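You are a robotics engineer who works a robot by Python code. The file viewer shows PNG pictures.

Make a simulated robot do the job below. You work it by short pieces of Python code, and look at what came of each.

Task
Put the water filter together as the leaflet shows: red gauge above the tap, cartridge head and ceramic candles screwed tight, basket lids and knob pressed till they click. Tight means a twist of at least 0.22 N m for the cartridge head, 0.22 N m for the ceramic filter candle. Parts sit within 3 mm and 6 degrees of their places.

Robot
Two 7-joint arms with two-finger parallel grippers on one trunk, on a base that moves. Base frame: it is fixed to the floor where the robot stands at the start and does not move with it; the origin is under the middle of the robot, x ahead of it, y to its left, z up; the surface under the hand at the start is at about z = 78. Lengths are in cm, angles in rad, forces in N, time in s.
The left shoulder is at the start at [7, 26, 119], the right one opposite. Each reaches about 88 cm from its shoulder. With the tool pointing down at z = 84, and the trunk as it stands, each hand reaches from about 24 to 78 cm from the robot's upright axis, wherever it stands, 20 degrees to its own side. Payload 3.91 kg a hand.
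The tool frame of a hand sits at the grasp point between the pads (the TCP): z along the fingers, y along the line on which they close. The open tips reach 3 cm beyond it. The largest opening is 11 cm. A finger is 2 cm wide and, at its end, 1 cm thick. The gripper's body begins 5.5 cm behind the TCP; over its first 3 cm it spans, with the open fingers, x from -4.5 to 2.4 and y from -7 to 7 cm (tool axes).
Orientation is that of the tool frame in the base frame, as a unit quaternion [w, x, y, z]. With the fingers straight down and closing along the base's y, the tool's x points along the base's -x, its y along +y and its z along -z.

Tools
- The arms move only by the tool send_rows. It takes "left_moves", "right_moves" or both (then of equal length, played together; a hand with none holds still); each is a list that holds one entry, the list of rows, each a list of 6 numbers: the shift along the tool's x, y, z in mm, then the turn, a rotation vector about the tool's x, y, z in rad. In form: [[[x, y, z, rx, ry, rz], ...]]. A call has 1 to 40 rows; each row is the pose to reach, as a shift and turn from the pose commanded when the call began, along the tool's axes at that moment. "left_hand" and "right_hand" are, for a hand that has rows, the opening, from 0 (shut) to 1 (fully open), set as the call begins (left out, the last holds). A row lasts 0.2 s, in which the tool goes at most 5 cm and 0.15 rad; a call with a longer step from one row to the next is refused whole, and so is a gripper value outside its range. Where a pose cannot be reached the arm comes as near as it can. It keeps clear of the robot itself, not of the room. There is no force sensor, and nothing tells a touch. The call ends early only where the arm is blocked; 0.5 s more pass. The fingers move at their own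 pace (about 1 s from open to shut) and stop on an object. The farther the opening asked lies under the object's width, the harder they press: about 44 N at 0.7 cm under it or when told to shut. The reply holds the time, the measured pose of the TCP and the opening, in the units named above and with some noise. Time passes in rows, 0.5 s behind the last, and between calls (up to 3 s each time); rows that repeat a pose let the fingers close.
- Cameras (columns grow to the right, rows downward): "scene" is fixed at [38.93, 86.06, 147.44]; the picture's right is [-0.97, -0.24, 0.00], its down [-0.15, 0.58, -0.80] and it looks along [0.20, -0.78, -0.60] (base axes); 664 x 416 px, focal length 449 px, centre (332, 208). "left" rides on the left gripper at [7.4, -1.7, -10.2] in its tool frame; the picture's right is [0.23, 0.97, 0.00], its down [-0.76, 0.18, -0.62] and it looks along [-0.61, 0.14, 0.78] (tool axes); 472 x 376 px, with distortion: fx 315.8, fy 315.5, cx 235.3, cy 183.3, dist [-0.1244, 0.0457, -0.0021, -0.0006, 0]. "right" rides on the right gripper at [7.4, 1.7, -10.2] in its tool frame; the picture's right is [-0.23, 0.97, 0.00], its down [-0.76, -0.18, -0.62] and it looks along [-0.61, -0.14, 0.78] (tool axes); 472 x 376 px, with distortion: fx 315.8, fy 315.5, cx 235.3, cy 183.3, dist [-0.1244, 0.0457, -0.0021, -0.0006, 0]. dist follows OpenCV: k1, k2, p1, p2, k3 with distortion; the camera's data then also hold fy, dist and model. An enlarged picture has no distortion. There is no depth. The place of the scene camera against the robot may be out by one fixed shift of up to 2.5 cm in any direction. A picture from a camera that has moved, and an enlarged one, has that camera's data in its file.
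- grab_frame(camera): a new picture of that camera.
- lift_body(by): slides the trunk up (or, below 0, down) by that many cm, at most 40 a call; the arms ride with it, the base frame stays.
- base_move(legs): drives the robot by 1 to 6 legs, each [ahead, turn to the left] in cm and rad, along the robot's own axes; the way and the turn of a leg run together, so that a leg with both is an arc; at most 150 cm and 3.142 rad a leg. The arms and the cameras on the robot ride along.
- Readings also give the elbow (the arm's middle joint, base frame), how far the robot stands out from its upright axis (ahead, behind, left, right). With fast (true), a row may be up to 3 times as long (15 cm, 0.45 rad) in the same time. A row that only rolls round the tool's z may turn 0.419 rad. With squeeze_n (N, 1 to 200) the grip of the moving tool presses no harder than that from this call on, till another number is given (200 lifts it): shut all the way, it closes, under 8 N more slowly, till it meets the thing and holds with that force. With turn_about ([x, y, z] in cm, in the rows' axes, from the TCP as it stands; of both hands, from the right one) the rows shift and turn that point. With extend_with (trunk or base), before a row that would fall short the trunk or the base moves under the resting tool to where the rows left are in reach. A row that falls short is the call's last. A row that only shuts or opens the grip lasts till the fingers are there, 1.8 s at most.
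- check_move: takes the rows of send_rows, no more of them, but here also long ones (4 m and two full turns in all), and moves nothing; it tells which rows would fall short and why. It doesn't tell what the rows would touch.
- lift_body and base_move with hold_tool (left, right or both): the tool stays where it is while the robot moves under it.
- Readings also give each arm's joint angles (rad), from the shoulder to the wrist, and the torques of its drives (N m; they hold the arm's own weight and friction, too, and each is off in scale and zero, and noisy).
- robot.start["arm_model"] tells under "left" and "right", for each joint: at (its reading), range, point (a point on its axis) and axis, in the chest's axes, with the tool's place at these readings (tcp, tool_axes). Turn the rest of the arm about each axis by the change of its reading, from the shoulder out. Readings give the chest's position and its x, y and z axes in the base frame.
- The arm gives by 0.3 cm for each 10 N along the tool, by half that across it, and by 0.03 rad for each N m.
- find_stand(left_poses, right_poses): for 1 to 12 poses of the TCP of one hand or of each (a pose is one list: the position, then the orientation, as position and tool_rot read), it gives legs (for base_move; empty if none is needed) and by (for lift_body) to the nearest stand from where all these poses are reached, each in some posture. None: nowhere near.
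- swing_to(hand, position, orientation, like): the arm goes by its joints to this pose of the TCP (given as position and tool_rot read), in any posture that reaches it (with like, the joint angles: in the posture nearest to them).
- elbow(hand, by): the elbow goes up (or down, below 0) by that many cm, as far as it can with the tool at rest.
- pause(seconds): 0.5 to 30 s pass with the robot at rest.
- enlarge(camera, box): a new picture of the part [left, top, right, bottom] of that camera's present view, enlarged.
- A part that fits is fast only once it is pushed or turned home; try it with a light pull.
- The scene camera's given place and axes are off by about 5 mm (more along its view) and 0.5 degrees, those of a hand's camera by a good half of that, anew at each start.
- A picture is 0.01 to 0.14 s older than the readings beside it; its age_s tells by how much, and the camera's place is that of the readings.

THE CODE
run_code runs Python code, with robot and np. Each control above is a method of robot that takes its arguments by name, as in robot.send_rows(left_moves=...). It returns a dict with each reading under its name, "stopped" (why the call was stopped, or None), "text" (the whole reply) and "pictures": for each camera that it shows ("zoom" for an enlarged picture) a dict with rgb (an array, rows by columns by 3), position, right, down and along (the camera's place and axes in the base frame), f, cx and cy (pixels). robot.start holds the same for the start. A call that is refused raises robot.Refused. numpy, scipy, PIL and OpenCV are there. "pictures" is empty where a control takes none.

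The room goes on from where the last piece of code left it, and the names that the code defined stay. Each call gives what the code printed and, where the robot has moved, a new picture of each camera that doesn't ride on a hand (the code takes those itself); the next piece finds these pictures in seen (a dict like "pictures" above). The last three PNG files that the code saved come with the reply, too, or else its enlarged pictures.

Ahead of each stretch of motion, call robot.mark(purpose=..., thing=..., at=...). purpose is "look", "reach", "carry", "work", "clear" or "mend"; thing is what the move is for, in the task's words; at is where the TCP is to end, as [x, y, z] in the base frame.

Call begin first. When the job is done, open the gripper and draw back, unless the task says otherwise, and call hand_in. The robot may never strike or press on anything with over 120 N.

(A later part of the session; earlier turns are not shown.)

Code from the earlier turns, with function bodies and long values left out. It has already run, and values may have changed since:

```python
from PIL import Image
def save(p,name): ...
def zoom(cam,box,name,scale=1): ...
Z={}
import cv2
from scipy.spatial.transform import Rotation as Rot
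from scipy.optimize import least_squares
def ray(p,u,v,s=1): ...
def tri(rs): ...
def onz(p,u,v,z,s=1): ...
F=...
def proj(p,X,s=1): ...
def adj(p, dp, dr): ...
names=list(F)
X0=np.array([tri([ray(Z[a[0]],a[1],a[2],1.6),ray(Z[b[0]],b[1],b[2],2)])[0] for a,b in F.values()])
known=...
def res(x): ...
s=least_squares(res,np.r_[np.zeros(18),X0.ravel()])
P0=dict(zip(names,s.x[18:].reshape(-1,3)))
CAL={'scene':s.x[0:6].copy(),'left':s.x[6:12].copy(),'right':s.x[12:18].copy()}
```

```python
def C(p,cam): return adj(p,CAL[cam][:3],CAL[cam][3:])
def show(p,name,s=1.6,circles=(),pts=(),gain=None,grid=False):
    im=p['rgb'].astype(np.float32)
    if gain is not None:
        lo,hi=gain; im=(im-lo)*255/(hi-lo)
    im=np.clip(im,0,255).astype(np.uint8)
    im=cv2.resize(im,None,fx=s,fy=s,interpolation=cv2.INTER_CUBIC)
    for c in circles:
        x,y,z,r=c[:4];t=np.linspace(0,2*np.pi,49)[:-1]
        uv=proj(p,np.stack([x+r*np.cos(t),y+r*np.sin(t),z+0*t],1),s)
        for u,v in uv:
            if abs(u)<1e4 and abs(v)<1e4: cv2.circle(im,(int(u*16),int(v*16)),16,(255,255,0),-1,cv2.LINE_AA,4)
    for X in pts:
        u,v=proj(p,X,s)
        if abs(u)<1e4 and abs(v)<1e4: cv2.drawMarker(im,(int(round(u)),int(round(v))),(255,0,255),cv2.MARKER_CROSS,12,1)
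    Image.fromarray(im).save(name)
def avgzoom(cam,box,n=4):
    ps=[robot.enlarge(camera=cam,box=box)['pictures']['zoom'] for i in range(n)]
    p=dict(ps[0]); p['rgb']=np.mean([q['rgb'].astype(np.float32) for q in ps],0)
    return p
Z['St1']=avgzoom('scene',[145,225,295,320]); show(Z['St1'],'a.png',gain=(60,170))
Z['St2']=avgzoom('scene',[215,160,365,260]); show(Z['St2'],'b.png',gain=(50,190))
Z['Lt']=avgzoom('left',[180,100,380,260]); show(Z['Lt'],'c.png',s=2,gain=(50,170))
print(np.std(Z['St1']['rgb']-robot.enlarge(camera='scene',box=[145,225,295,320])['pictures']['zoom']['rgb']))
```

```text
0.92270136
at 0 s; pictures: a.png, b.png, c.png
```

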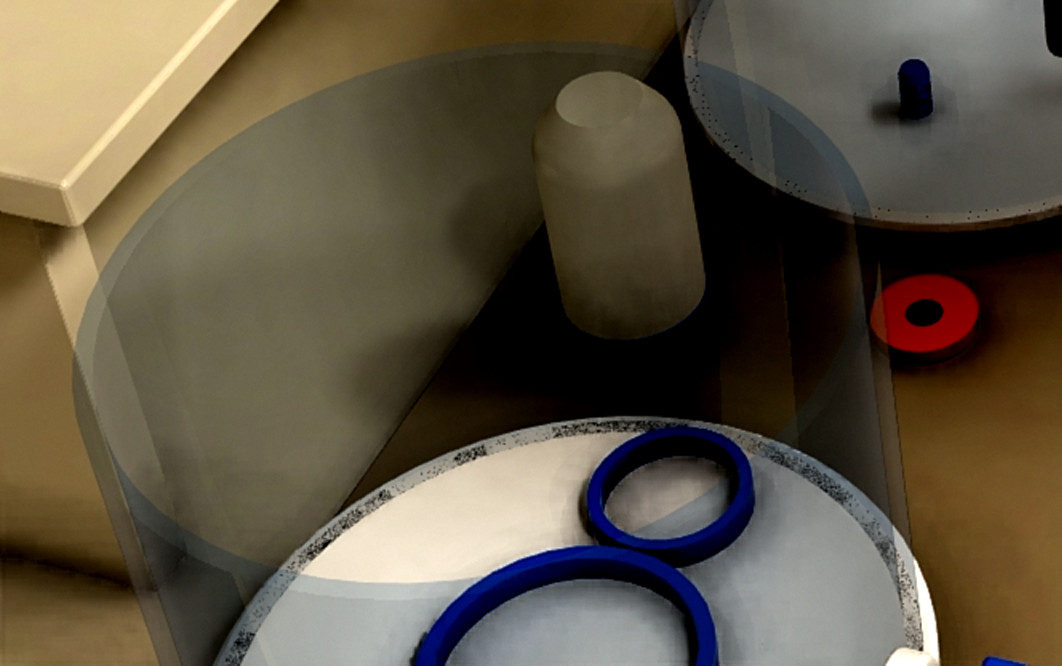

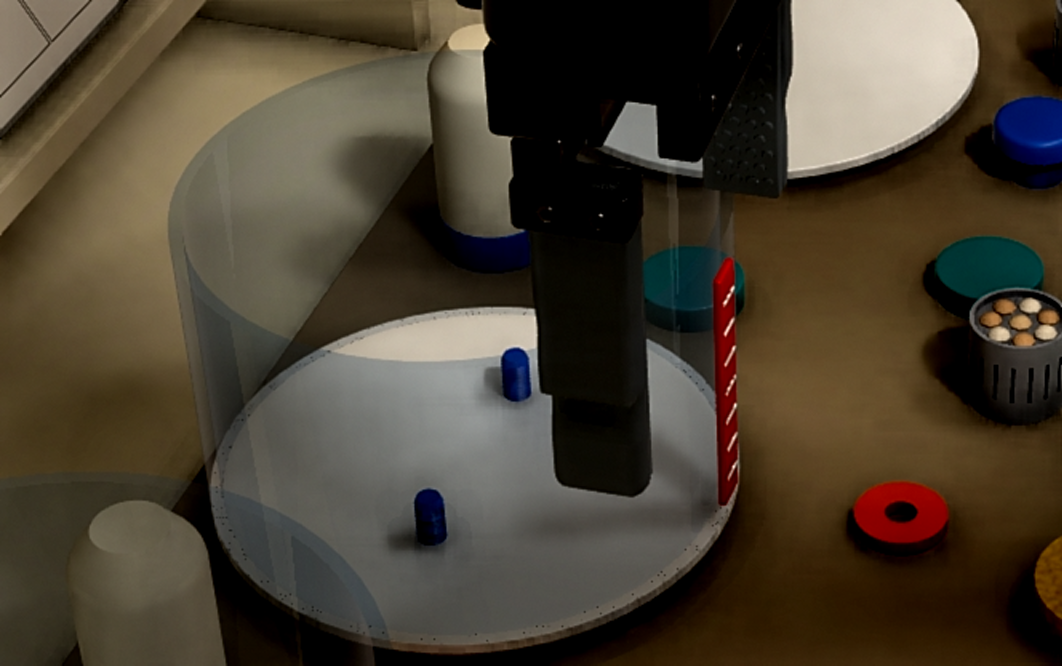

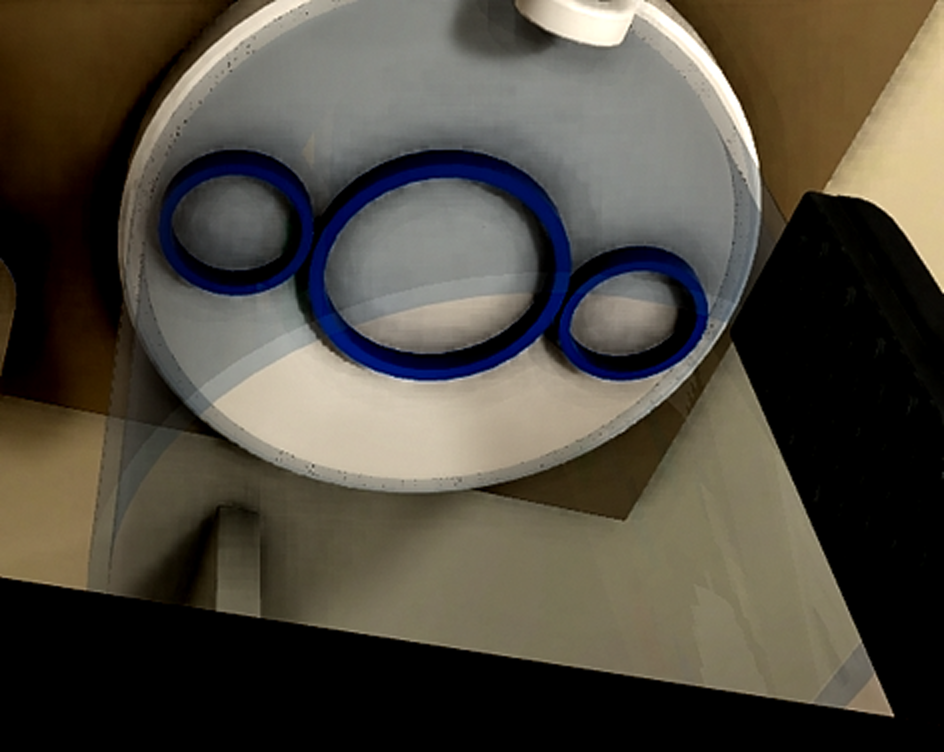

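```python
def cres(p,pts,s,c):
    x,y,z,r=c
    return [np.hypot(*(onz(p,u,v,z,s)[:2]-[x,y]))-r for u,v in pts]
def fitc(obs,c0,fix={}):
    free=[i for i in range(4) if i not in fix]
    def mk(x):
        c=np.array(c0,float);c[free]=x
        for i in fix:c[i]=fix[i]
        return c
    s=least_squares(lambda x:np.concatenate([cres(p,pts,sc,mk(x)) for p,pts,sc in obs]),np.array(c0,float)[free])
    return mk(s.x),np.std(s.fun)
S=lambda n:C(Z[n],'scene'); L=lambda n:C(Z[n],'left'); Rr=lambda n:C(Z[n],'right')
rim=[(73,370),(100,272),(200,160),(350,76),(550,41),(700,62),(800,115),(872,220),(160,535),(290,591),(400,598)]
print('rim outer',fitc([(S('St1'),rim,1.6),(L('Lt'),[(190,398),(280,328),(400,285),(520,271),(840,706),(871,670)],2)],(69,40,94,9)))
print('rim outer',fitc([(S('St1'),rim,1.6)],(69,40,94,9),{0:69.17,1:39.73}))
rimi=[(88,370),(107,290),(350,88),(550,52),(290,574),(400,582),(150,500)]
print('rim inner',fitc([(S('St1'),rimi,1.6),(L('Lt'),[(208,408),(290,350),(400,310),(520,295),(815,700),(862,645)],2)],(69,40,94,9)))
# floor outline
print('floor',fitc([(S('St1'),[(220,655),(300,550),(450,452),(620,416),(780,445),(880,515)],1.6),(L('Lt'),[(150,360),(250,445),(420,492),(560,475),(700,375),(757,210),(690,55),(200,68),(135,200)],2)],(69,40,81,9)))
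# upper tank floor outline
print('up floor',fitc([(S('St2'),[(211,480),(245,400),(330,343),(490,306),(680,360),(738,470),(690,555),(560,628),(430,643),(300,608),(230,545)],1.6),
  (L('L3'),[(9,280),(30,190),(120,125),(200,118),(330,150),(450,240),(520,340),(538,430),(500,535),(100,460),(30,355)],2)],(68,9,79.5,9)))
for k,uv in {'stud1top':(429,496),'stud2top':(515,355)}.items(): print(k,[onz(S('St2'),*uv,z,1.6) for z in (80.5,81,81.5)])
for k,uv in {'stud1bot':(431,535),'stud2bot':(517,392)}.items(): print(k,[onz(S('St2'),*uv,z,1.6) for z in (79.3,79.5)])
print(tri([ray(S('St2'),515,355,1.6),ray(L('L3'),145,378,2)]))
print('gauge top',tri([ray(S('St2'),726,264,1.6),ray(L('L3'),71,225,2)]),'bot',tri([ray(S('St2'),730,494,1.6),ray(L('L3'),250,130,2)]))
```

```text
rim outer (array([69.247, 39.769, 94.757,  8.92 ]), np.float64(0.04441120138764009))
rim outer (array([69.17 , 39.73 , 94.74 ,  8.948]), np.float64(0.06296361960486345))
rim inner (array([69.442, 39.708, 94.648,  8.465]), np.float64(0.05332415093533778))
floor (array([69.144, 39.856, 81.263,  9.094]), np.float64(0.14744720140164022))
up floor (array([68.342, 11.974, 80.364,  8.91 ]), np.float64(0.07030683620507996))
stud1top [array([69.237, 14.187, 80.5  ]), array([68.998, 14.736, 81.   ]), array([68.76 , 15.285, 81.5  ])]
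stud2top [array([68.934,  6.107, 80.5  ]), array([68.698,  6.719, 81.   ]), array([68.461,  7.33 , 81.5  ])]
stud1bot [array([69.05 , 14.765, 79.3  ]), array([68.957, 14.979, 79.5  ])]
stud2bot [array([68.737,  6.68 , 79.3  ]), array([68.645,  6.919, 79.5  ])]
(array([68.184,  8.018, 82.052]), [0.015001082537809293, 0.015001082537824763])
gauge top (array([59.249, 12.588, 90.779]), [0.05042054186824508, 0.050420541868248084]) bot (array([59.383, 12.13 , 80.983]), [0.04529855831246605, 0.04529855831247257])
at 0 s; pictures: none, as the robot has not moved
```

```python
Z['Sh']=avgzoom('scene',[262,105,392,240],2); show(Z['Sh'],'a.png',s=2.2,gain=(0,150))
Z['Sh2']=avgzoom('scene',[270,135,350,200],2); show(Z['Sh2'],'b.png',s=1.8,gain=(0,130))
Z['Sh3']=avgzoom('scene',[310,100,390,150],2); show(Z['Sh3'],'c.png',s=1.6,gain=(0,130))
print('panel',onz(L('L1'),262,705,78.4,2))
r=robot.grab_frame(camera='left'); print(r['text'])
```

```text
panel [82.676 36.712 78.4  ]
taken
at 0 s; pictures: a.png, b.png, c.png
```

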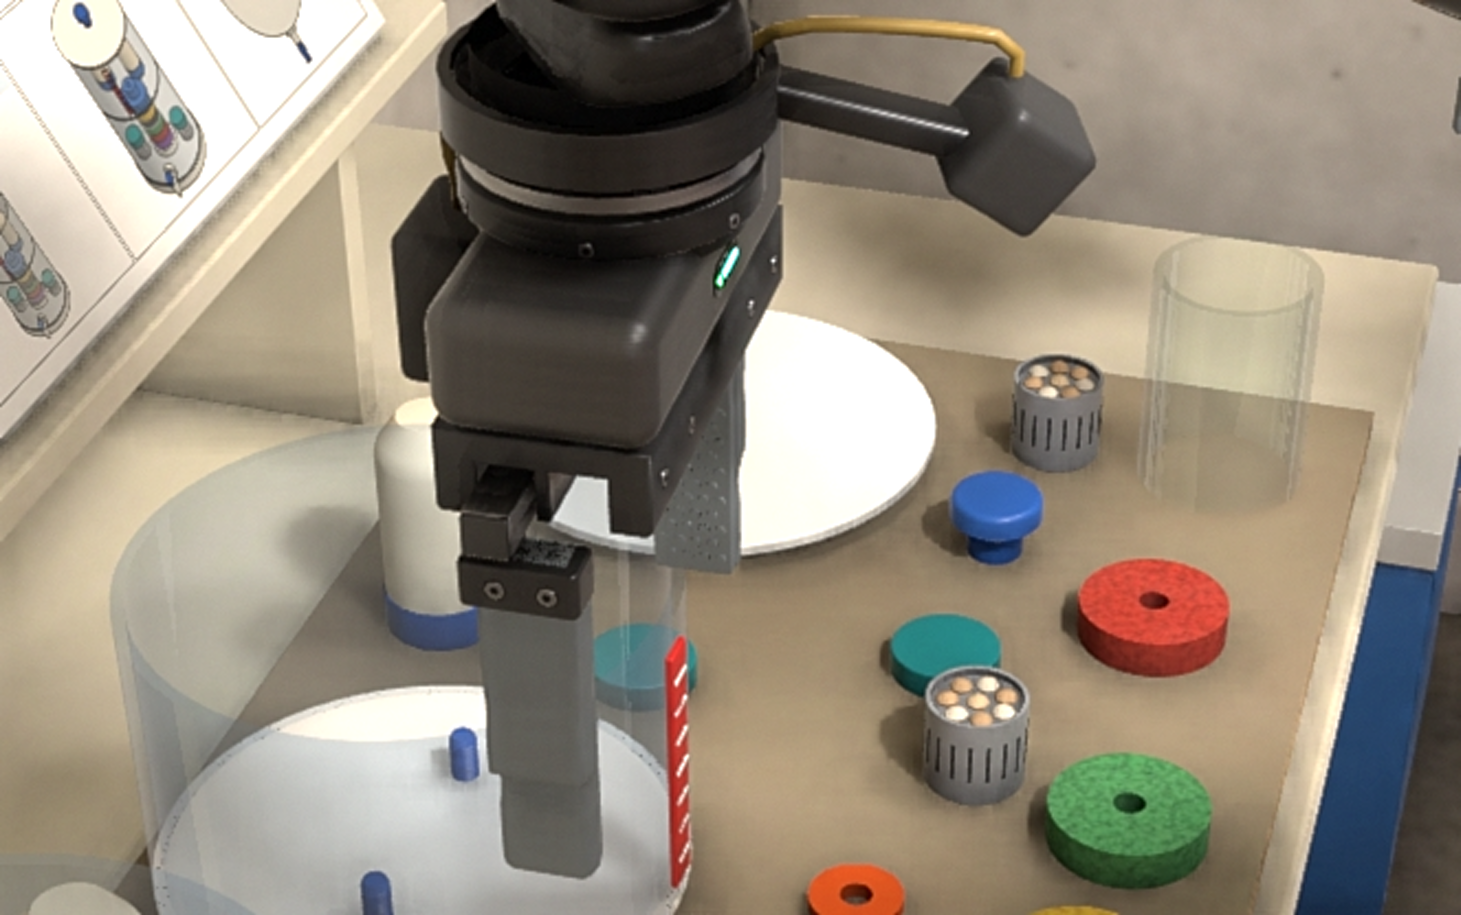

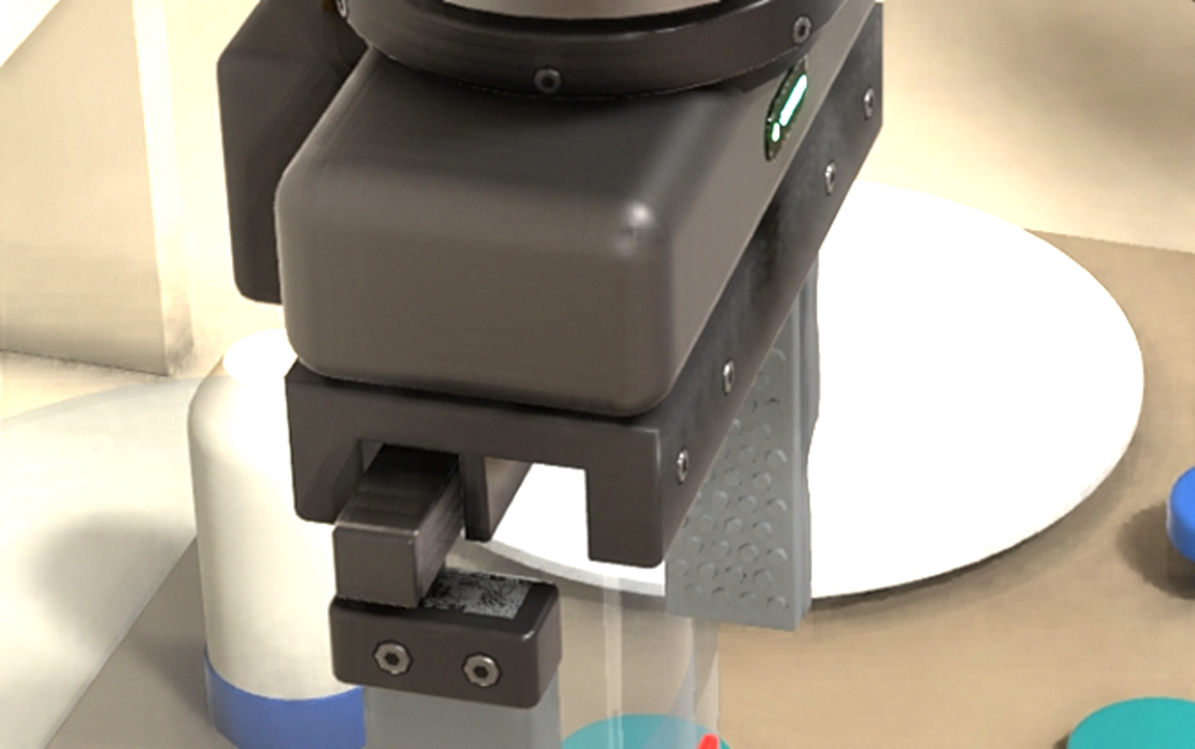

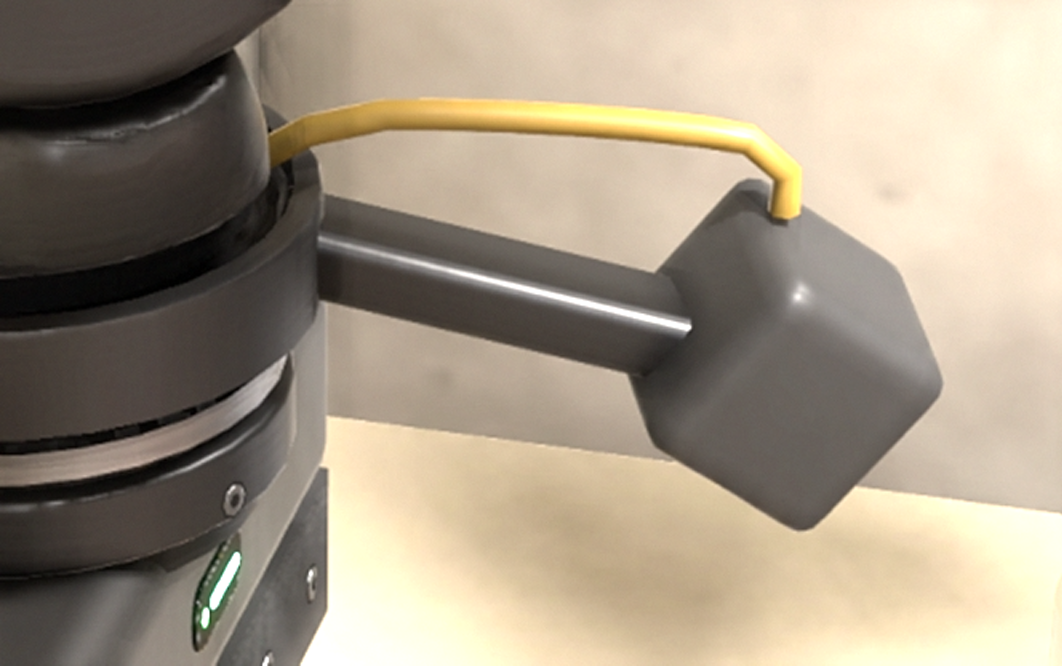

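```python
def onp(p,u,v,ax,val,s=1):
    o,d=ray(p,u,v,s); return o+d*(val-o[ax])/d[ax]
T=np.array([55.01,31.27,105.96])
def tl(X): d=X-T; return np.array([-d[0],d[1],-d[2]])
for xx in (2.0,2.2,2.4):
    print(xx,[tl(onp(S('Sh2'),u,v,0,55.01-xx,1.8)) for u,v in [(662,563),(882,128),(660,428),(883,3)]])
print('front plane',[tl(onp(S('Sh2'),u,v,1,31.27+5.3,1.8)) for u,v in [(296,517),(662,563),(288,378)]])
print('block',[tl(onp(S('Sh2'),u,v,1,31.27+7.0,1.8)) for u,v in [(335,678),(540,705),(332,603),(335,530),(415,537)]])
print('finger',[tl(onp(S('Sh'),u,v,1,31.27+7.0,2.2)) for u,v in [(490,772),(590,785),(483,612)]])
print('cam',[tl(onp(S('Sh3'),u,v,1,31.27-1.2,1.6)) for u,v in [(803,529),(942,385),(655,450),(800,295),(750,180)]])
print('motor',[tl(onp(S('Sh2'),u,v,0,55.01+4.5,1.8)) for u,v in [(238,295),(218,65),(262,0)]])
# parts
Zm=78.9
print('plate',fitc([(S('Sb'),[(359,557),(441,483),(524,557),(441,632),(385,503),(500,505),(383,610),(500,610)],1.6)],(49.5,46.5,80.3,3),{2:80.33}))
print('plate L',fitc([(L('L2'),[(347,190),(380,275),(460,309),(560,275),(640,185),(670,80),(650,5),(375,70)],2)],(49.5,46.5,80.3,3),{2:80.33}))
print('plate bottom', fitc([(S('Sb'),[(441,648),(390,630),(490,631)],1.6)],(49.5,46.5,79,3.1),{0:49.5,1:46.57,3:3.1}))
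print('bigring out',fitc([(L('L1'),[(326,495),(441,402),(556,495),(441,590),(355,555),(520,560)],2)],(69,40,81.8,3),{2:81.8}))
print('bigring in',fitc([(L('L1'),[(341,495),(441,413),(543,495),(441,580)],2)],(69,40,81.8,3),{2:81.8}))
print('small in',fitc([(L('L1'),[(205,457),(260,408),(318,457),(260,508)],2)],(69,34,81.8,2),{2:81.8}))
print('red',fitc([(Rr('R1'),[(584,150),(678,63),(774,148),(678,240)],2)],(46,-8,80.6,2.7),{2:80.58}))
print('red hole',fitc([(Rr('R1'),[(659,156),(678,138),(698,156),(678,174)],2)],(46,-8,80.6,.5),{2:80.58}))
print('basket',fitc([(Rr('R1'),[(296,417),(352,372),(408,417),(352,465)],2)],(52,-20,82.4,1.6),{2:82.4}))
print('teal',fitc([(Rr('R1'),[(772,322),(836,265),(899,315),(836,372)],2)],(53,-4,80,1.6),{2:80.1}))
print('knob',fitc([(Rr('R1'),[(535,378),(644,378),(590,427)],2)],(53,-12,81.4,1.6),{2:81.3}))
print('lid',fitc([(Rr('R1'),[(306,620),(360,525),(540,462),(700,512),(778,625),(335,712)],2),(S('Sg'),[(30,199),(200,250),(267,360),(200,470),(30,526)],1.6)],(63,-16,80,9)))
print('rod dia',np.linalg.norm(onz(L('L2'),720,205,89.5,2)-onz(L('L2'),695,262,89.5,2)))
print('sleeve top out',fitc([(S('Sg'),[(573,145),(690,92),(812,152),(695,205)],1.6),(Rr('R1'),[(230,231),(340,290),(270,446),(117,320),(170,410)],2)],(45,-20,88,3)))
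print('sleeve bot',fitc([(Rr('R1'),[(285,87),(225,110),(370,125),(398,190)],2),(S('Sg'),[(553,430),(665,483),(770,455)],1.6)],(45,-20,79,3),{2:79}))
print('sleeve top in',fitc([(S('Sg'),[(587,148),(797,152),(695,198)],1.6)],(45,-20,88,3),{2:88.6}))
```

```text
2.0 [array([ 2.   ,  4.587, -4.834]), array([ 2.   , -6.422, -4.826]), array([ 2.   ,  4.541, -6.712]), array([ 2.   , -6.429, -6.721])]
2.2 [array([ 2.2  ,  5.261, -5.303]), array([ 2.2  , -5.599, -5.295]), array([ 2.2  ,  5.215, -7.156]), array([ 2.2  , -5.606, -7.165])]
2.4 [array([ 2.4  ,  5.934, -5.773]), array([ 2.4  , -4.776, -5.765]), array([ 2.4  ,  5.889, -7.6  ]), array([ 2.4  , -4.782, -7.609])]
front plane [array([-2.349,  5.3  , -5.237]), array([ 2.212,  5.3  , -5.331]), array([-2.32 ,  5.3  , -7.194])]
block [array([-1.343,  7.   , -4.211]), array([ 1.187,  7.   , -4.264]), array([-1.315,  7.   , -5.286]), array([-1.216,  7.   , -6.323]), array([-0.242,  7.   , -6.385])]
finger [array([-0.961,  7.   ,  0.04 ]), array([ 1.221,  7.   , -0.042]), array([-0.887,  7.   , -4.063])]
cam [array([ 8.383, -1.2  , -9.505]), array([  9.726,  -1.2  , -11.338]), array([  6.776,  -1.2  , -10.217]), array([  8.206,  -1.2  , -12.161]), array([  7.629,  -1.2  , -13.361])]
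motor [array([-4.5  ,  1.226, -5.646]), array([-4.5  ,  1.283, -8.94 ]), array([-4.5  , -0.349, -9.   ])]
plate (array([49.448, 46.44 , 80.33 ,  3.233]), np.float64(0.02113094090367429))
plate L (array([49.398, 46.491, 80.33 ,  3.298]), np.float64(0.040588769620638045))
plate bottom (array([49.5  , 46.57 , 79.217,  3.1  ]), np.float64(0.04207907364171919))
bigring out (array([69.234, 39.825, 81.8  ,  3.706]), np.float64(0.0777406051103019))
bigring in (array([69.256, 39.796, 81.8  ,  3.299]), np.float64(0.0065171253787705205))
small in (array([69.056, 33.711, 81.8  ,  1.842]), np.float64(0.03480097706206017))
red (array([46.807, -7.959, 80.58 ,  2.79 ]), np.float64(0.004239126705402356))
red hole (array([46.826, -7.963, 80.58 ,  0.571]), np.float64(0.0031232301902023307))
basket (array([ 52.594, -19.734,  82.4  ,   1.843]), np.float64(0.028363901924203294))
teal (array([53.88 , -3.895, 80.1  ,  2.058]), np.float64(0.0014956738353237903))
knob (array([ 53.673, -12.084,  81.3  ,   1.789]), np.float64(1.204312931807025e-11))
lid (array([ 66.396, -16.675,  80.176,   9.374]), np.float64(0.17805743936769164))
rod dia 0.8517441024548097
sleeve top out (array([ 45.83 , -19.795,  88.011,   3.21 ]), np.float64(0.08909251492080023))
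sleeve bot (array([ 45.763, -19.704,  79.   ,   3.126]), np.float64(0.08530906516351598))
sleeve top in (array([ 45.708, -18.751,  88.6  ,   2.854]), np.float64(1.7240387355674436e-13))
at 0 s; pictures: none, as the robot has not moved
```

```python
def Rdown(yaw=0.,tilt=0.):
    # yaw about base z from the default; tilt about tool y
    R0=np.array([[-1,0,0],[0,1,0],[0,0,-1.]])
    return Rot.from_euler('z',yaw).as_matrix()@R0@Rot.from_euler('y',tilt).as_matrix()
def quat(R):
    q=Rot.from_matrix(R).as_quat(); return [float(q[3]),float(q[0]),float(q[1]),float(q[2])]
def q2R(q): return Rot.from_quat([q[1],q[2],q[3],q[0]]).as_matrix()
P={}
for k,(n,u,v,z) in {'black':('Sb',547,389,80.58),'blue':('Sb',593,242,80.58),'purple':('Sb',632,117,80.58),'wash2':('Sc',597,459,79.6),'bask1':('Sc',674,333,82.45),'tl2':('Sc',463,307,80.15),'cand2':('St2',475,37,88.2)}.items():
    P[k]=onz(S(n),u,v,z,1.6)
P.update(P0)
for k in P: print(k,P[k])
poses=[[69.2,39.75,88],[69.2,46,89],[69.2,39.75,114],[69.2,44,112],[45.8,-19.8,87],[52.6,-19.7,84],[66.4,-16.7,84],[73,-4,88],[49.5,46.5,92],[73.5,26,88]]
r=robot.find_stand(left_poses=[p+quat(Rdown()) for p in poses]); print(r['text'])
r=robot.find_stand(left_poses=[p+quat(Rdown()) for p in poses[:4]]); print(r['text'])
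for uv in [(430,378),(470,328)]:
    print([onz(C(robot.start['pictures']['scene'],'scene'),*uv,z) for z in (10,20,30)])
for uv in [(372,415),(432,146),(149,256),(57,228)]:
    print([onz(C(robot.start['pictures']['scene'],'scene'),*uv,z) for z in (78.4,92,95)])
```

```text
black [47.061 37.983 80.58 ]
blue [46.742 29.525 80.58 ]
purple [46.432 21.127 80.58 ]
wash2 [54.008 10.055 79.6  ]
bask1 [51.593  2.006 82.45 ]
tl2 [64.304 -0.497 80.15 ]
cand2 [72.809 -2.191 88.2  ]
rodtop [49.482 46.55  90.872]
rodbase [49.5   46.566 80.336]
head [53.675 25.353 81.475]
wash1 [65.552 23.737 79.685]
cand1 [73.497 25.922 88.192]
tap [56.585 40.217 85.135]
ring [69.169 39.741 81.72 ]
ringR [68.959 33.651 81.824]
ringL [69.351 45.812 81.827]
red [46.79  -7.978 80.586]
green [45.842  4.194 80.583]
yellow [46.13  12.66  80.584]
knob [ 53.527 -12.037  81.459]
bask2 [ 52.459 -19.695  82.465]
tl1 [53.761 -3.876 80.191]
matc1 [79.289 50.24  79.004]
matc2 [ 40.163 -25.923  79.004]
legs: [[0.0, -0.464], [33.54, 0.0], [0.0, 0.464]]
by: 20.0
legs: [[15.0, 0.0]]
by: 0.0
[array([27.18 , -6.052, 10.   ]), array([28.003,  0.703, 20.   ]), array([28.826,  7.458, 30.   ])]
[array([ 14.323, -30.492,  10.   ]), array([ 16.097, -21.931,  20.   ]), array([ 17.87, -13.37,  30.  ])]
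[array([40.996, 48.73 , 78.4  ]), array([40.451, 56.172, 92.   ]), array([40.331, 57.813, 95.   ])]
[array([ 38.059, -39.357,  78.4  ]), array([ 38.111, -14.004,  92.   ]), array([38.123, -8.411, 95.   ])]
[array([94.17 , 25.438, 78.4  ]), array([82.813, 37.616, 92.   ]), array([80.308, 40.302, 95.   ])]
[array([120.342,  22.24 ,  78.4  ]), array([103.663,  35.069,  92.   ]), array([99.984, 37.898, 95.   ])]
at 0 s; pictures: scene
```

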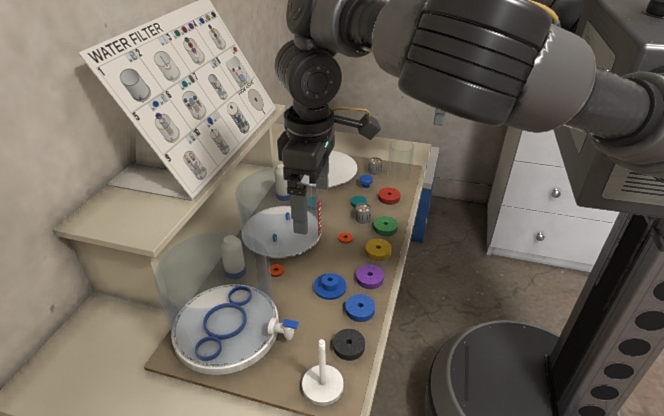

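```python
AM=robot.start['arm_model']
def fk(h,q,pts=False):
    m=AM[h];R=np.eye(3);t=np.zeros(3);P_=[];A_=[]
    for i in range(7):
        a=np.array(m['axis'][i]);a=a/np.linalg.norm(a);p=np.array(m['point'][i])
        P_.append(R@p+t);A_.append(R@a)
        Ri=Rot.from_rotvec(a*(q[i]-m['at'][i])).as_matrix()
        t=t+R@(p-Ri@p);R=R@Ri
    X=R@np.array(m['tcp'])+t; Rt=R@np.array(m['tool_axes']).T
    return (X,Rt,np.array(P_),np.array(A_)) if pts else (X,Rt)
def ik(h,X,R,q0=None,wr=0.02,free7=False):
    m=AM[h];rg=np.array(m['range']).copy();q0=np.array(m['at'] if q0 is None else q0)
    if free7: rg[6]=[-9,9]
    def f(q):
        x,r=fk(h,q); return np.r_[x-X,30*Rot.from_matrix(r@R.T).as_rotvec(),wr*(q-q0)]
    s=least_squares(f,np.clip(q0,rg[:,0]+.011,rg[:,1]-.011),bounds=(rg[:,0]+.005,rg[:,1]-.005))
    return s.x,np.linalg.norm(s.fun[:6])
import time
t0=time.time()
for dz in (-13,-20,-30,-35,-5,5):
  print('TCP z rel shoulder',dz)
  out=[]
  for dx,dy in [(62,14),(58,14),(55,14),(50,14),(45,14),(40,14),(60,-43),(50,-43),(45,-43),(40,-43),(40,-46),(30,-46),(25,-46)]:
    q,e=ik('left',np.array([6.98+dx,26+dy,dz]),Rdown(),free7=True); out.append(((dx,dy),round(e,2)))
  print(out)
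print(time.time()-t0)
```

```text
TCP z rel shoulder -13
[((62, 14), np.float64(1.09)), ((58, 14), np.float64(0.0)), ((55, 14), np.float64(0.0)), ((50, 14), np.float64(0.0)), ((45, 14), np.float64(0.0)), ((40, 14), np.float64(0.0)), ((60, -43), np.float64(9.32)), ((50, -43), np.float64(5.25)), ((45, -43), np.float64(3.5)), ((40, -43), np.float64(2.12)), ((40, -46), np.float64(4.25)), ((30, -46), np.float64(3.19)), ((25, -46), np.float64(3.45))]
TCP z rel shoulder -20
[((62, 14), np.float64(0.03)), ((58, 14), np.float64(0.0)), ((55, 14), np.float64(0.0)), ((50, 14), np.float64(0.0)), ((45, 14), np.float64(0.0)), ((40, 14), np.float64(0.0)), ((60, -43), np.float64(9.22)), ((50, -43), np.float64(5.0)), ((45, -43), np.float64(3.27)), ((40, -43), np.float64(2.03)), ((40, -46), np.float64(4.21)), ((30, -46), np.float64(3.7)), ((25, -46), np.float64(4.37))]
TCP z rel shoulder -30
[((62, 14), np.float64(0.0)), ((58, 14), np.float64(0.0)), ((55, 14), np.float64(0.0)), ((50, 14), np.float64(0.0)), ((45, 14), np.float64(0.0)), ((40, 14), np.float64(0.0)), ((60, -43), np.float64(9.58)), ((50, -43), np.float64(5.16)), ((45, -43), np.float64(3.42)), ((40, -43), np.float64(2.22)), ((40, -46), np.float64(4.4)), ((30, -46), np.float64(4.06)), ((25, -46), np.float64(4.83))]
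TCP z rel shoulder -35
[((62, 14), np.float64(0.0)), ((58, 14), np.float64(0.0)), ((55, 14), np.float64(0.0)), ((50, 14), np.float64(0.0)), ((45, 14), np.float64(0.0)), ((40, 14), np.float64(0.0)), ((60, -43), np.float64(10.04)), ((50, -43), np.float64(5.49)), ((45, -43), np.float64(3.69)), ((40, -43), np.float64(2.42)), ((40, -46), np.float64(4.59)), ((30, -46), np.float64(4.05)), ((25, -46), np.float64(4.72))]
TCP z rel shoulder -5
[((62, 14), np.float64(2.99)), ((58, 14), np.float64(0.58)), ((55, 14), np.float64(0.0)), ((50, 14), np.float64(0.0)), ((45, 14), np.float64(0.0)), ((40, 14), np.float64(0.0)), ((60, -43), np.float64(9.62)), ((50, -43), np.float64(5.81)), ((45, -43), np.float64(4.06)), ((40, -43), np.float64(2.53)), ((40, -46), np.float64(4.56)), ((30, -46), np.float64(2.67)), ((25, -46), np.float64(2.28))]
TCP z rel shoulder 5
[((62, 14), np.float64(6.41)), ((58, 14), np.float64(4.4)), ((55, 14), np.float64(3.08)), ((50, 14), np.float64(1.25)), ((45, 14), np.float64(0.0)), ((40, 14), np.float64(0.0)), ((60, -43), np.float64(10.61)), ((50, -43), np.float64(6.38)), ((45, -43), np.float64(4.82)), ((40, -43), np.float64(3.26)), ((40, -46), np.float64(5.22)), ((30, -46), np.float64(2.56)), ((25, -46), np.float64(1.5))]
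17.747982025146484
at 0 s; pictures: none, as the robot has not moved
```

```python
def rod_(a,t):
    K=np.array([[0,-a[2],a[1]],[a[2],0,-a[0]],[-a[1],a[0],0]]);return np.eye(3)+np.sin(t)*K+(1-np.cos(t))*K@K
AX={h:[np.array(a)/np.linalg.norm(a) for a in AM[h]['axis']] for h in AM};PT={h:[np.array(a) for a in AM[h]['point']] for h in AM}
def fk(h,q,pts=False):
    m=AM[h];R=np.eye(3);t=np.zeros(3);P_=[];A_=[]
    for i in range(7):
        a=AX[h][i];p=PT[h][i]
        P_.append(R@p+t);A_.append(R@a)
        Ri=rod_(a,q[i]-m['at'][i]);t=t+R@(p-Ri@p);R=R@Ri
    X=R@np.array(m['tcp'])+t; Rt=R@np.array(m['tool_axes']).T
    return (X,Rt,np.array(P_),np.array(A_)) if pts else (X,Rt)
def ik(h,X,R,q0=None,free7=False,it=60):
    m=AM[h];rg=np.array(m['range'])+[.005,-.005];q=np.array(m['at'] if q0 is None else q0,float)
    if free7: rg[6]=[-9,9]
    for k in range(it):
        x,r,P_,A_=fk(h,q,True)
        e=np.r_[X-x,30*cv2.Rodrigues(R@r.T)[0].ravel()]
        if np.linalg.norm(e)<.02:break
        J=np.vstack([np.cross(A_,x-P_).T,30*A_.T]);w=np.ones(7)
        for _ in range(4):
            Jw=J*w;dq=Jw.T@np.linalg.solve(Jw@Jw.T+1.0*np.eye(6),e)
            bad=((q>=rg[:,1])&(dq>0))|((q<=rg[:,0])&(dq<0))
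            if not bad.any():break
            w[bad]=0
        q=np.clip(q+dq*min(1,.25/(abs(dq).max()+1e-9)),rg[:,0],rg[:,1])
    return q,np.linalg.norm(e)
for dz in (-36,-8):
    print('dz',dz,' cols y=70..-30')
    for x in range(75,10,-5):
        print(x,''.join(' #' if ik('left',np.array([x,y,dz]),Rdown(),free7=True,it=40)[1]<.1 else ' .' for y in range(70,-31,-5)))
```

```text
dz -36  cols y=70..-30
75  . . . . . . . . . . . . . . . . . . . . .
70  . . . . . . . # # # # . . . . . . . . . .
65  . . . . # # # # # # # # # # . . . . . . .
60  . . # # # # # # # # # # # # # # . . . . .
55  . # # # # # # # # # # # # # # # . . . . .
50  # # # # # # # # # # # # # # # # # . . . .
45  # # # # # # # # # # # # # # # # # . . . .
40  # # # # # # # # # # # # # # # # # . . . .
35  # # # # # # # # # # # # # # # # # . . . .
30  # # # # # # # # # # # # # # # # # . . . .
25  # # # # # # . . . . . . # # # # . . . . .
20  # # # # # . . . . . . . . # # . . . . . .
15  # # # # # . . . . . . . . . . . . . . . .
dz -8  cols y=70..-30
75  . . . . . . . . . . . . . . . . . . . . .
70  . . . . . . . . . . . . . . . . . . . . .
65  . . . . . . # # # # # # # # . . . . . . .
60  . . . . # # # # # # # # # # # # . . . . .
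55  . . . # # # # # # # # # # # # # . . . . .
50  . . . # # # # # # # # # # # # # # . . . .
45  . . . . # # # # # # # # # # # # # . . . .
40  . . . . . # # # # # # # # # # # # # . . .
35  . . . . . # # # # # # # # # # # # # . . .
30  . . . . . . . . . . . . # # # # # # . . .
25  . . . . . . . . . . . . . # # # # # . . .
20  . . . . . . . . . . . . . . # # # . . . .
15  . . . . . . . . . . . . . . # # # . . . .
at 0 s; pictures: none, as the robot has not moved
```

```python
ys=list(range(75,-21,-5))
for dz in (-55,-45,-28,-20):
    print('dz',dz);print('  ',''.join('%3d'%y for y in ys))
    for x in range(70,10,-5):
        row=''
        for y in ys:
            q,e=ik('left',np.array([x,y,dz]),Rdown(),free7=True,it=50)
            row+='  #' if e<.1 else '  .'
        print(x,row)
```

```text
dz -55
    75 70 65 60 55 50 45 40 35 30 25 20 15 10  5  0 -5-10-15-20
70   .  .  .  .  .  .  .  .  .  .  .  .  .  .  .  .  .  .  .  .
65   .  .  .  .  .  .  .  .  .  .  .  .  .  .  .  .  .  .  .  .
60   .  .  .  .  .  .  #  #  #  #  #  #  #  #  .  .  .  .  .  .
55   .  .  .  .  #  #  #  #  #  #  #  #  #  #  #  #  .  .  .  .
50   .  .  #  #  #  #  #  #  #  #  #  #  #  #  #  #  #  #  .  .
45   .  #  #  #  #  #  #  #  #  #  #  #  #  #  #  #  #  #  .  .
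40   #  #  #  #  #  #  #  #  #  #  #  #  #  #  #  #  #  #  #  .
35   #  #  #  #  #  #  #  #  #  #  #  #  #  #  #  #  #  #  #  .
30   #  #  #  #  #  #  #  #  #  #  #  #  #  #  #  #  #  #  #  .
25   #  #  #  #  #  #  #  #  #  #  #  #  #  #  #  #  #  #  #  #
20   #  #  #  #  #  #  #  #  #  #  #  #  #  #  #  #  #  #  .  #
15   #  #  #  #  #  #  #  #  #  #  #  #  #  #  #  #  #  #  .  #
dz -45
    75 70 65 60 55 50 45 40 35 30 25 20 15 10  5  0 -5-10-15-20
70   .  .  .  .  .  .  .  .  .  .  .  .  .  .  .  .  .  .  .  .
65   .  .  .  .  .  .  #  #  #  #  #  #  #  #  .  .  .  .  .  .
60   .  .  .  .  #  #  #  #  #  #  #  #  #  #  #  #  .  .  .  .
55   .  .  #  #  #  #  #  #  #  #  #  #  #  #  #  #  #  .  .  .
50   .  #  #  #  #  #  #  #  #  #  #  #  #  #  #  #  #  #  .  .
45   #  #  #  #  #  #  #  #  #  #  #  #  #  #  #  #  #  #  .  .
40   #  #  #  #  #  #  #  #  #  #  #  #  #  #  #  #  #  #  .  .
35   #  #  #  #  #  #  #  #  #  #  #  #  #  #  #  #  #  #  .  .
30   #  #  #  #  #  #  #  #  #  #  #  #  #  #  #  #  #  #  .  .
25   #  #  #  #  #  #  #  #  #  #  #  #  #  #  #  #  #  #  .  .
20   #  #  #  #  #  #  #  #  #  #  #  #  #  #  #  #  #  .  .  .
15   #  #  #  #  #  #  #  #  #  .  .  .  #  .  #  .  .  .  .  .
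dz -28
    75 70 65 60 55 50 45 40 35 30 25 20 15 10  5  0 -5-10-15-20
70   .  .  .  .  .  .  .  .  #  #  #  #  #  .  .  .  .  .  .  .
65   .  .  .  .  .  #  #  #  #  #  #  #  #  #  #  #  .  .  .  .
60   .  .  .  #  #  #  #  #  #  #  #  #  #  #  #  #  #  .  .  .
55   .  .  #  #  #  #  #  #  #  #  #  #  #  #  #  #  #  #  .  .
50   .  #  #  #  #  #  #  #  #  #  #  #  #  #  #  #  #  #  .  .
45   #  #  #  #  #  #  #  #  #  #  #  #  #  #  #  #  #  #  .  .
40   #  #  #  #  #  #  #  #  #  #  #  #  #  #  #  #  #  #  .  .
35   #  #  #  #  #  #  #  #  #  #  #  #  #  #  #  #  #  #  .  .
30   .  .  #  .  .  .  #  .  .  .  .  .  .  #  #  #  #  #  .  .
25   #  #  #  #  #  .  .  .  .  .  .  .  .  .  #  #  #  .  .  .
20   #  #  #  #  #  .  .  .  .  .  .  .  .  .  .  #  .  .  .  .
15   #  #  #  #  #  .  .  .  .  .  .  .  .  .  .  .  .  .  .  .
dz -20
    75 70 65 60 55 50 45 40 35 30 25 20 15 10  5  0 -5-10-15-20
70   .  .  .  .  .  .  .  .  #  #  #  #  #  .  .  .  .  .  .  .
65   .  .  .  .  .  #  #  #  #  #  #  #  #  #  #  #  .  .  .  .
60   .  .  .  #  #  #  #  #  #  #  #  #  #  #  #  #  #  .  .  .
55   .  .  #  #  #  #  #  #  #  #  #  #  #  #  #  #  #  #  .  .
50   .  #  #  #  #  #  #  #  #  #  #  #  #  #  #  #  #  #  .  .
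45   #  #  #  #  #  #  #  #  #  #  #  #  #  #  #  #  #  #  .  .
40   #  .  .  #  #  #  #  #  #  #  #  #  #  #  #  #  #  #  #  .
35   .  .  .  .  .  .  #  #  #  .  .  #  #  #  #  #  #  #  .  .
30   .  .  .  .  .  .  .  .  .  .  .  .  .  #  #  #  #  #  .  .
25   .  .  .  .  .  .  .  .  .  .  .  .  .  .  .  #  #  #  .  .
20   .  .  .  .  .  .  .  .  .  .  .  .  .  .  .  #  #  .  .  .
15   .  #  #  .  .  .  .  .  .  .  .  .  .  .  .  .  .  .  .  .
at 0 s; pictures: none, as the robot has not moved
```

```python
S0=C(robot.start['pictures']['scene'],'scene')
def tobody(X,R,b,zc):
    Rb=Rot.from_euler('z',b[2]).as_matrix(); return Rb.T@(np.array(X)-[b[0],b[1],zc]),Rb.T@R
b=(9.85,-1.5,-0.3);zc=126
Rb=Rot.from_euler('z',b[2]).as_matrix()
im=S0['rgb'].copy()
for nm,X,yaw in [('tank',(69.2,39.75,90),0),('tankhi',(69.2,39.75,104),0),('rod',(49.5,46.5,91),0),('black',(47,38,82),0),('purple',(46.4,21,82),0),('purplehi',(48,23,92),0),('red',(46.8,-8,82),0),('sleeve',(45.8,-19.8,88),0),('lid',(66.4,-16.7,84),0),('ringL',(69.3,45.8,90),0),('top',(69.2,39.75,114),0),('cand2',(72.8,-2,88),0)]:
    q,e=ik('left',*tobody(X,Rdown(yaw),b,zc),free7=True,it=100)
    x,r,P_,A_=fk('left',q,True);W=np.vstack([P_,x])@Rb.T+[b[0],b[1],zc]
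    print(nm,round(e,2),q,W[3])
    if nm in('tank','rod','top'):
        uv=proj(S0,W).astype(int)
        cv2.polylines(im,[uv.reshape(-1,1,2)],False,(255,255,0),2)
Image.fromarray(im).save('a.png')
```

```text
tank 0.0 [ 1.723  1.189 -2.173  1.548 -1.112  0.067  2.227] [ 50.081  49.043 126.784]
tankhi 0.02 [ 2.133  1.211 -2.212  1.628 -1.451  0.182  2.236] [ 47.995  50.076 132.779]
rod 0.0 [ 1.931  1.809 -2.167  2.092 -1.399 -0.194  2.162] [ 30.061  58.583 122.112]
black 0.0 [ 1.444  1.483 -2.274  2.172 -0.843 -0.44   2.393] [ 40.39   55.511 123.313]
purple 0.0 [ 1.317  0.907 -2.129  2.333 -1.077 -0.621  3.182] [ 55.601  41.081 118.062]
purplehi 0.43 [ 1.909  0.881 -2.561  2.508 -0.922 -0.402  3.249] [ 56.196  40.817 131.998]
red 0.0 [ 1.379  0.055 -2.009  1.866 -1.192 -0.31   3.664] [ 59.332   9.659 117.513]
sleeve 0.02 [ 1.507 -0.221 -1.924  1.596 -1.233 -0.071  3.687] [ 55.449  -0.018 122.621]
lid 0.02 [ 1.444 -0.135 -2.048  0.903 -1.126  0.176  2.979] [ 56.909   2.985 119.928]
ringL 0.01 [ 1.744  1.247 -2.215  1.412 -1.104  0.127  2.048] [ 48.4    50.523 126.656]
top 0.27 [ 2.535  1.059 -2.561  1.603 -1.461  0.41   2.218] [ 46.634  48.008 140.963]
cand2 0.01 [ 1.551  0.255 -2.019  1.216 -1.136  0.135  2.867] [ 61.845  16.791 123.954]
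at 0 s; pictures: a.png
```

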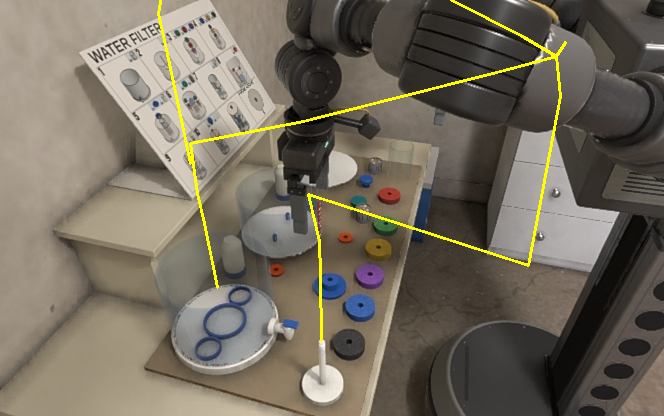

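```python
from scipy.ndimage import map_coordinates, gaussian_filter
from scipy.spatial.transform import Slerp
ST={'r':robot.start}
def meas(h='left'):
    r=ST['r']; return np.array(r[h+'_position'],float),q2R(r[h+'_tool_rot'])
CMD={h:meas(h) for h in ('left','right')}
def upd(r,quiet=False):
    ST['r']=r
    if not quiet:
        X,R=meas();cX,cR=CMD['left']
        print('t',r['time'],'stop',r['stopped'],'L',X,'err',X-cX,'rerr',Rot.from_matrix(R@cR.T).as_rotvec().round(4),'gap',r['left_finger_gap'],'q',np.array(r['left_joint angles']),'tau',r['left_joint torques'],'zc',r['chest position'][2])
    return r
def path(h,wps,v=4.0,w=0.12,blend=2.0,n=None,acc=1.5):
    # smooth path through way points (X,R); v cm per row, w rad per row
    W=[CMD[h]]+[(np.array(X,float),R) for X,R in wps]
    seg=[max(np.linalg.norm(b[0]-a[0]),Rot.from_matrix(b[1]@a[1].T).magnitude()*v/w,1e-6) for a,b in zip(W,W[1:])]
    s=np.r_[0,np.cumsum(seg)];Lt=s[-1];m=400;u=np.linspace(0,Lt,m)
    Xs=np.stack([np.interp(u,s,[a[0][i] for a in W]) for i in range(3)],1)
    Qs=Slerp(s,Rot.from_matrix(np.array([a[1] for a in W])))(u).as_quat()
    for i in range(1,m):
        if Qs[i]@Qs[i-1]<0:Qs[i]*=-1
    k=min(int(blend/Lt*m),m//3)
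    if k>0 and len(W)>2:
        def sm(A):
            B=np.vstack([2*A[0]-A[k:0:-1],A,2*A[-1]-A[-2:-k-2:-1]])
            return np.stack([np.convolve(B[:,i],np.ones(2*k+1)/(2*k+1),'valid') for i in range(A.shape[1])],1)
        Xs=sm(Xs);Qs=sm(Qs)
    N=1
    while True:
        i=np.arange(N);st=np.minimum(np.minimum((i+.6)*acc,(N-i-.6)*acc),v)
        if st.sum()>=Lt and (n is None or N>=n):break
        N+=1
    t=np.cumsum(st)/st.sum()*Lt
    return [(np.array([np.interp(a,u,Xs[:,i]) for i in range(3)]),Rot.from_quat([np.interp(a,u,Qs[:,i]) for i in range(4)]).as_matrix()) for a in t]
def torows(h,ps):
    X0,R0=CMD[h]
    return [[float(a) for a in np.r_[R0.T@(X-X0)*10,Rot.from_matrix(R0.T@R).as_rotvec()]] for X,R in ps]
def chk(ps,h='left'):
    print(robot.check_move(**{h+'_moves':[torows(h,ps)]})['text'])
def run(ps,gap=None,sq=None,right=None,hold=0,quiet=False,**kw):
    ps=list(ps)+[ps[-1]]*hold
    a={'left_moves':[torows('left',ps)]}
    if right is not None:
        right=list(right)+[right[-1]]*(len(ps)-len(right)); a['right_moves']=[torows('right',right)]
    if gap is not None:a['left_hand']=float(np.clip(gap/11,0,1))
    if sq is not None:a['squeeze_n']=sq
    r=robot.send_rows(**a,**kw)
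    CMD['left']=ps[-1]
    if right is not None:CMD['right']=right[-1]
    upd(r,quiet)
    if r['stopped']: print(r['text']); raise RuntimeError('stopped')
    return r
def go(*wps,gap=None,sq=None,hold=0,quiet=False,**kw):
    return run(path('left',wps,**kw),gap=gap,sq=sq,hold=hold,quiet=quiet)
def grip(gap,sq=None): return run([CMD['left']],gap=gap,sq=sq)
def mark(p,t,at): robot.mark(purpose=p,thing=t,at=[float(a) for a in at])
def cpts(c,t,ax=None):
    x,y,z,r=c[:4]; return np.stack([x+r*np.cos(t),y+r*np.sin(t),z+0*t],1)
def look(cam,X,half,n=2):
    # enlarged picture round the world point X, half width in cm
    p=C(robot.grab_frame(camera=cam)['pictures'][cam],cam)
    u,v=proj(p,X);d=(np.array(X)-p['position'])@p['along'];H,W_=p['rgb'].shape[:2]
    hw=min(max(half*p['f']/d,W_/12),W_/2-1);hh=hw*H/W_
    u=np.clip(u,hw,W_-hw);v=np.clip(v,hh,H-hh)
    q=avgzoom(cam,[int(u-hw),int(v-hh),int(u+hw),int(v+hh)],n);q['cam']=cam;q['tcp']=meas();q['t']=ST['r']['time']
    return q
def CC(p): return C(p,p['cam'])
def edges(p,c,w=4,arc=(0,360),n=72,thr=2.5,sig=1.0,pol=0):
    q=CC(p);im=gaussian_filter(p['rgb'].astype(np.float32),(sig,sig,0));H,W_=im.shape[:2]
    arcs=arc if isinstance(arc,list) else [arc]
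    t=np.concatenate([np.radians(np.arange(a,b,360/n)) for a,b in arcs])
    uv=proj(q,cpts(c,t));T_=proj(q,cpts(c,t+.01))-uv;N=np.stack([T_[:,1],-T_[:,0]],1);N/=np.linalg.norm(N,axis=1)[:,None]
    N*=np.sign(((uv-proj(q,c[:3]))*N).sum(1))[:,None]
    s=np.arange(-w-.5,w+.51,.25);out=[]
    for a,nn in zip(uv,N):
        tt=np.array([-nn[1],nn[0]])
        if not(w+2<a[0]<W_-w-3 and w+2<a[1]<H-w-3):continue
        pr=0
        for o in(-1,0,1):
            pp=a+s[:,None]*nn+o*tt
            pr=pr+np.stack([map_coordinates(im[...,k],[pp[:,1],pp[:,0]],order=1) for k in range(3)],1)/3
        d=pr[4:]-pr[:-4]
        g=np.linalg.norm(d,axis=1) if np.isscalar(pol) and pol==0 else (d@(np.ones(3)*pol/1.73) if np.isscalar(pol) else d@(np.array(pol)/np.linalg.norm(pol)))
        i=g.argmax()
        if g[i]<thr or i<1 or i>len(g)-2:continue
        j=np.arange(max(i-4,0),min(i+5,len(g)));ww=np.maximum(g[j]-.7*g[i],0)
        out.append(a+nn*(s[j+2]@ww/ww.sum()))
    return np.array(out).reshape(-1,2)
def cres2(q,uv,c):
    d=((uv[:,0:1]-q['cx'])/q['f'])*q['right']+((uv[:,1:2]-q['cy'])/q['f'])*q['down']+q['along']
    X=q['position']+d*((c[2]-q['position'][2])/d[:,2:3])
    return np.hypot(X[:,0]-c[0],X[:,1]-c[1])-c[3]
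def fit(ps,c0,fix=(2,),ws=(8,4,2.5),sc=.02,**kw):
    ps=ps if isinstance(ps,list) else [ps];c=np.array(c0,float);free=[i for i in range(4) if i not in fix]
    for w in ws:
        E=[edges(p,c,w,**kw) for p in ps];Q=[CC(p) for p in ps]
        def f(x):
            cc=c.copy();cc[free]=x;return np.concatenate([cres2(q,e,cc) for q,e in zip(Q,E)])
        s=least_squares(f,c[free],loss='soft_l1',f_scale=sc);s=least_squares(f,s.x,loss='cauchy',f_scale=sc);c[free]=s.x
    return c,E,(len(s.fun),round(float(np.median(abs(s.fun))),3))
def draw(p,s=1.6,circles=(),E=(),gain=None,pts=()):
    q=CC(p);im=p['rgb'].astype(np.float32)
    if gain is not None: im=(im-gain[0])*255/(gain[1]-gain[0])
    im=cv2.resize(np.clip(im,0,255).astype(np.uint8),None,fx=s,fy=s,interpolation=cv2.INTER_CUBIC)
    for c in circles:
        for u,v in proj(q,cpts(c,np.linspace(0,2*np.pi,37)[:-1]),s):
            if abs(u)<1e4 and abs(v)<1e4: cv2.circle(im,(int(u*16),int(v*16)),18,(255,255,0),-1,cv2.LINE_AA,4)
    for e in E:
        for u,v in (e+.5)*s-.5: cv2.circle(im,(int(u*16),int(v*16)),14,(255,0,255),-1,cv2.LINE_AA,4)
    for X in pts:
        u,v=proj(q,X,s)
        if abs(u)<1e4 and abs(v)<1e4: cv2.drawMarker(im,(int(round(u)),int(round(v))),(0,255,255),cv2.MARKER_CROSS,12,1)
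    return im
def tile(ims,name,cols=2):
    H=max(i.shape[0] for i in ims);W_=max(i.shape[1] for i in ims);rows=-(-len(ims)//cols)
    o=np.zeros((rows*H,min(cols,len(ims))*W_,3),np.uint8)
    for k,i in enumerate(ims): o[k//cols*H:k//cols*H+i.shape[0],k%cols*W_:k%cols*W_+i.shape[1]]=i
    Image.fromarray(o).save(name)
V={}
for k in ['rodbase','black','blue','purple','yellow','green','red','head','wash1','wash2','bask1','bask2','tl1','tl2','knob','ring','ringL','ringR','cand1','cand2','rodtop']:
    V['S0',k]=look('scene',P[k],4,3)
for k in ['rodbase','head','wash1','ring','ringL','ringR','cand1','rodtop']:
    V['L0',k]=look('left',P[k],5 if k in('ring','rodbase','head') else 3,3)
for k in ['yellow','green','red','tl1','tl2','knob','bask2']:
    V['R0',k]=look('right',P[k],4,3)
V['S0','sleeve']=look('scene',(45.8,-19.8,84),8,4);V['R0','sleeve']=look('right',(45.8,-19.8,84),8,4)
V['S0','lid']=look('scene',(66,-16.7,80),12,3);V['R0','lid']=look('right',(63,-16.7,80),12,3)
tile([draw(V['S0',k],1.1) for k in ['ring','ringL','rodbase','rodtop']],'a.png')
tile([draw(V['S0',k],1.1) for k in ['head','black','wash1','cand1']],'b.png')
tile([draw(V['S0',k],1.1) for k in ['bask1','knob','sleeve','lid']],'c.png')
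print(onz(S0,490,255,0),onz(S0,420,240,0))
```

```text
[  3.573 -85.22    0.   ] [ 36.759 -87.938   0.   ]
at 0 s; pictures: a.png, b.png, c.png
```

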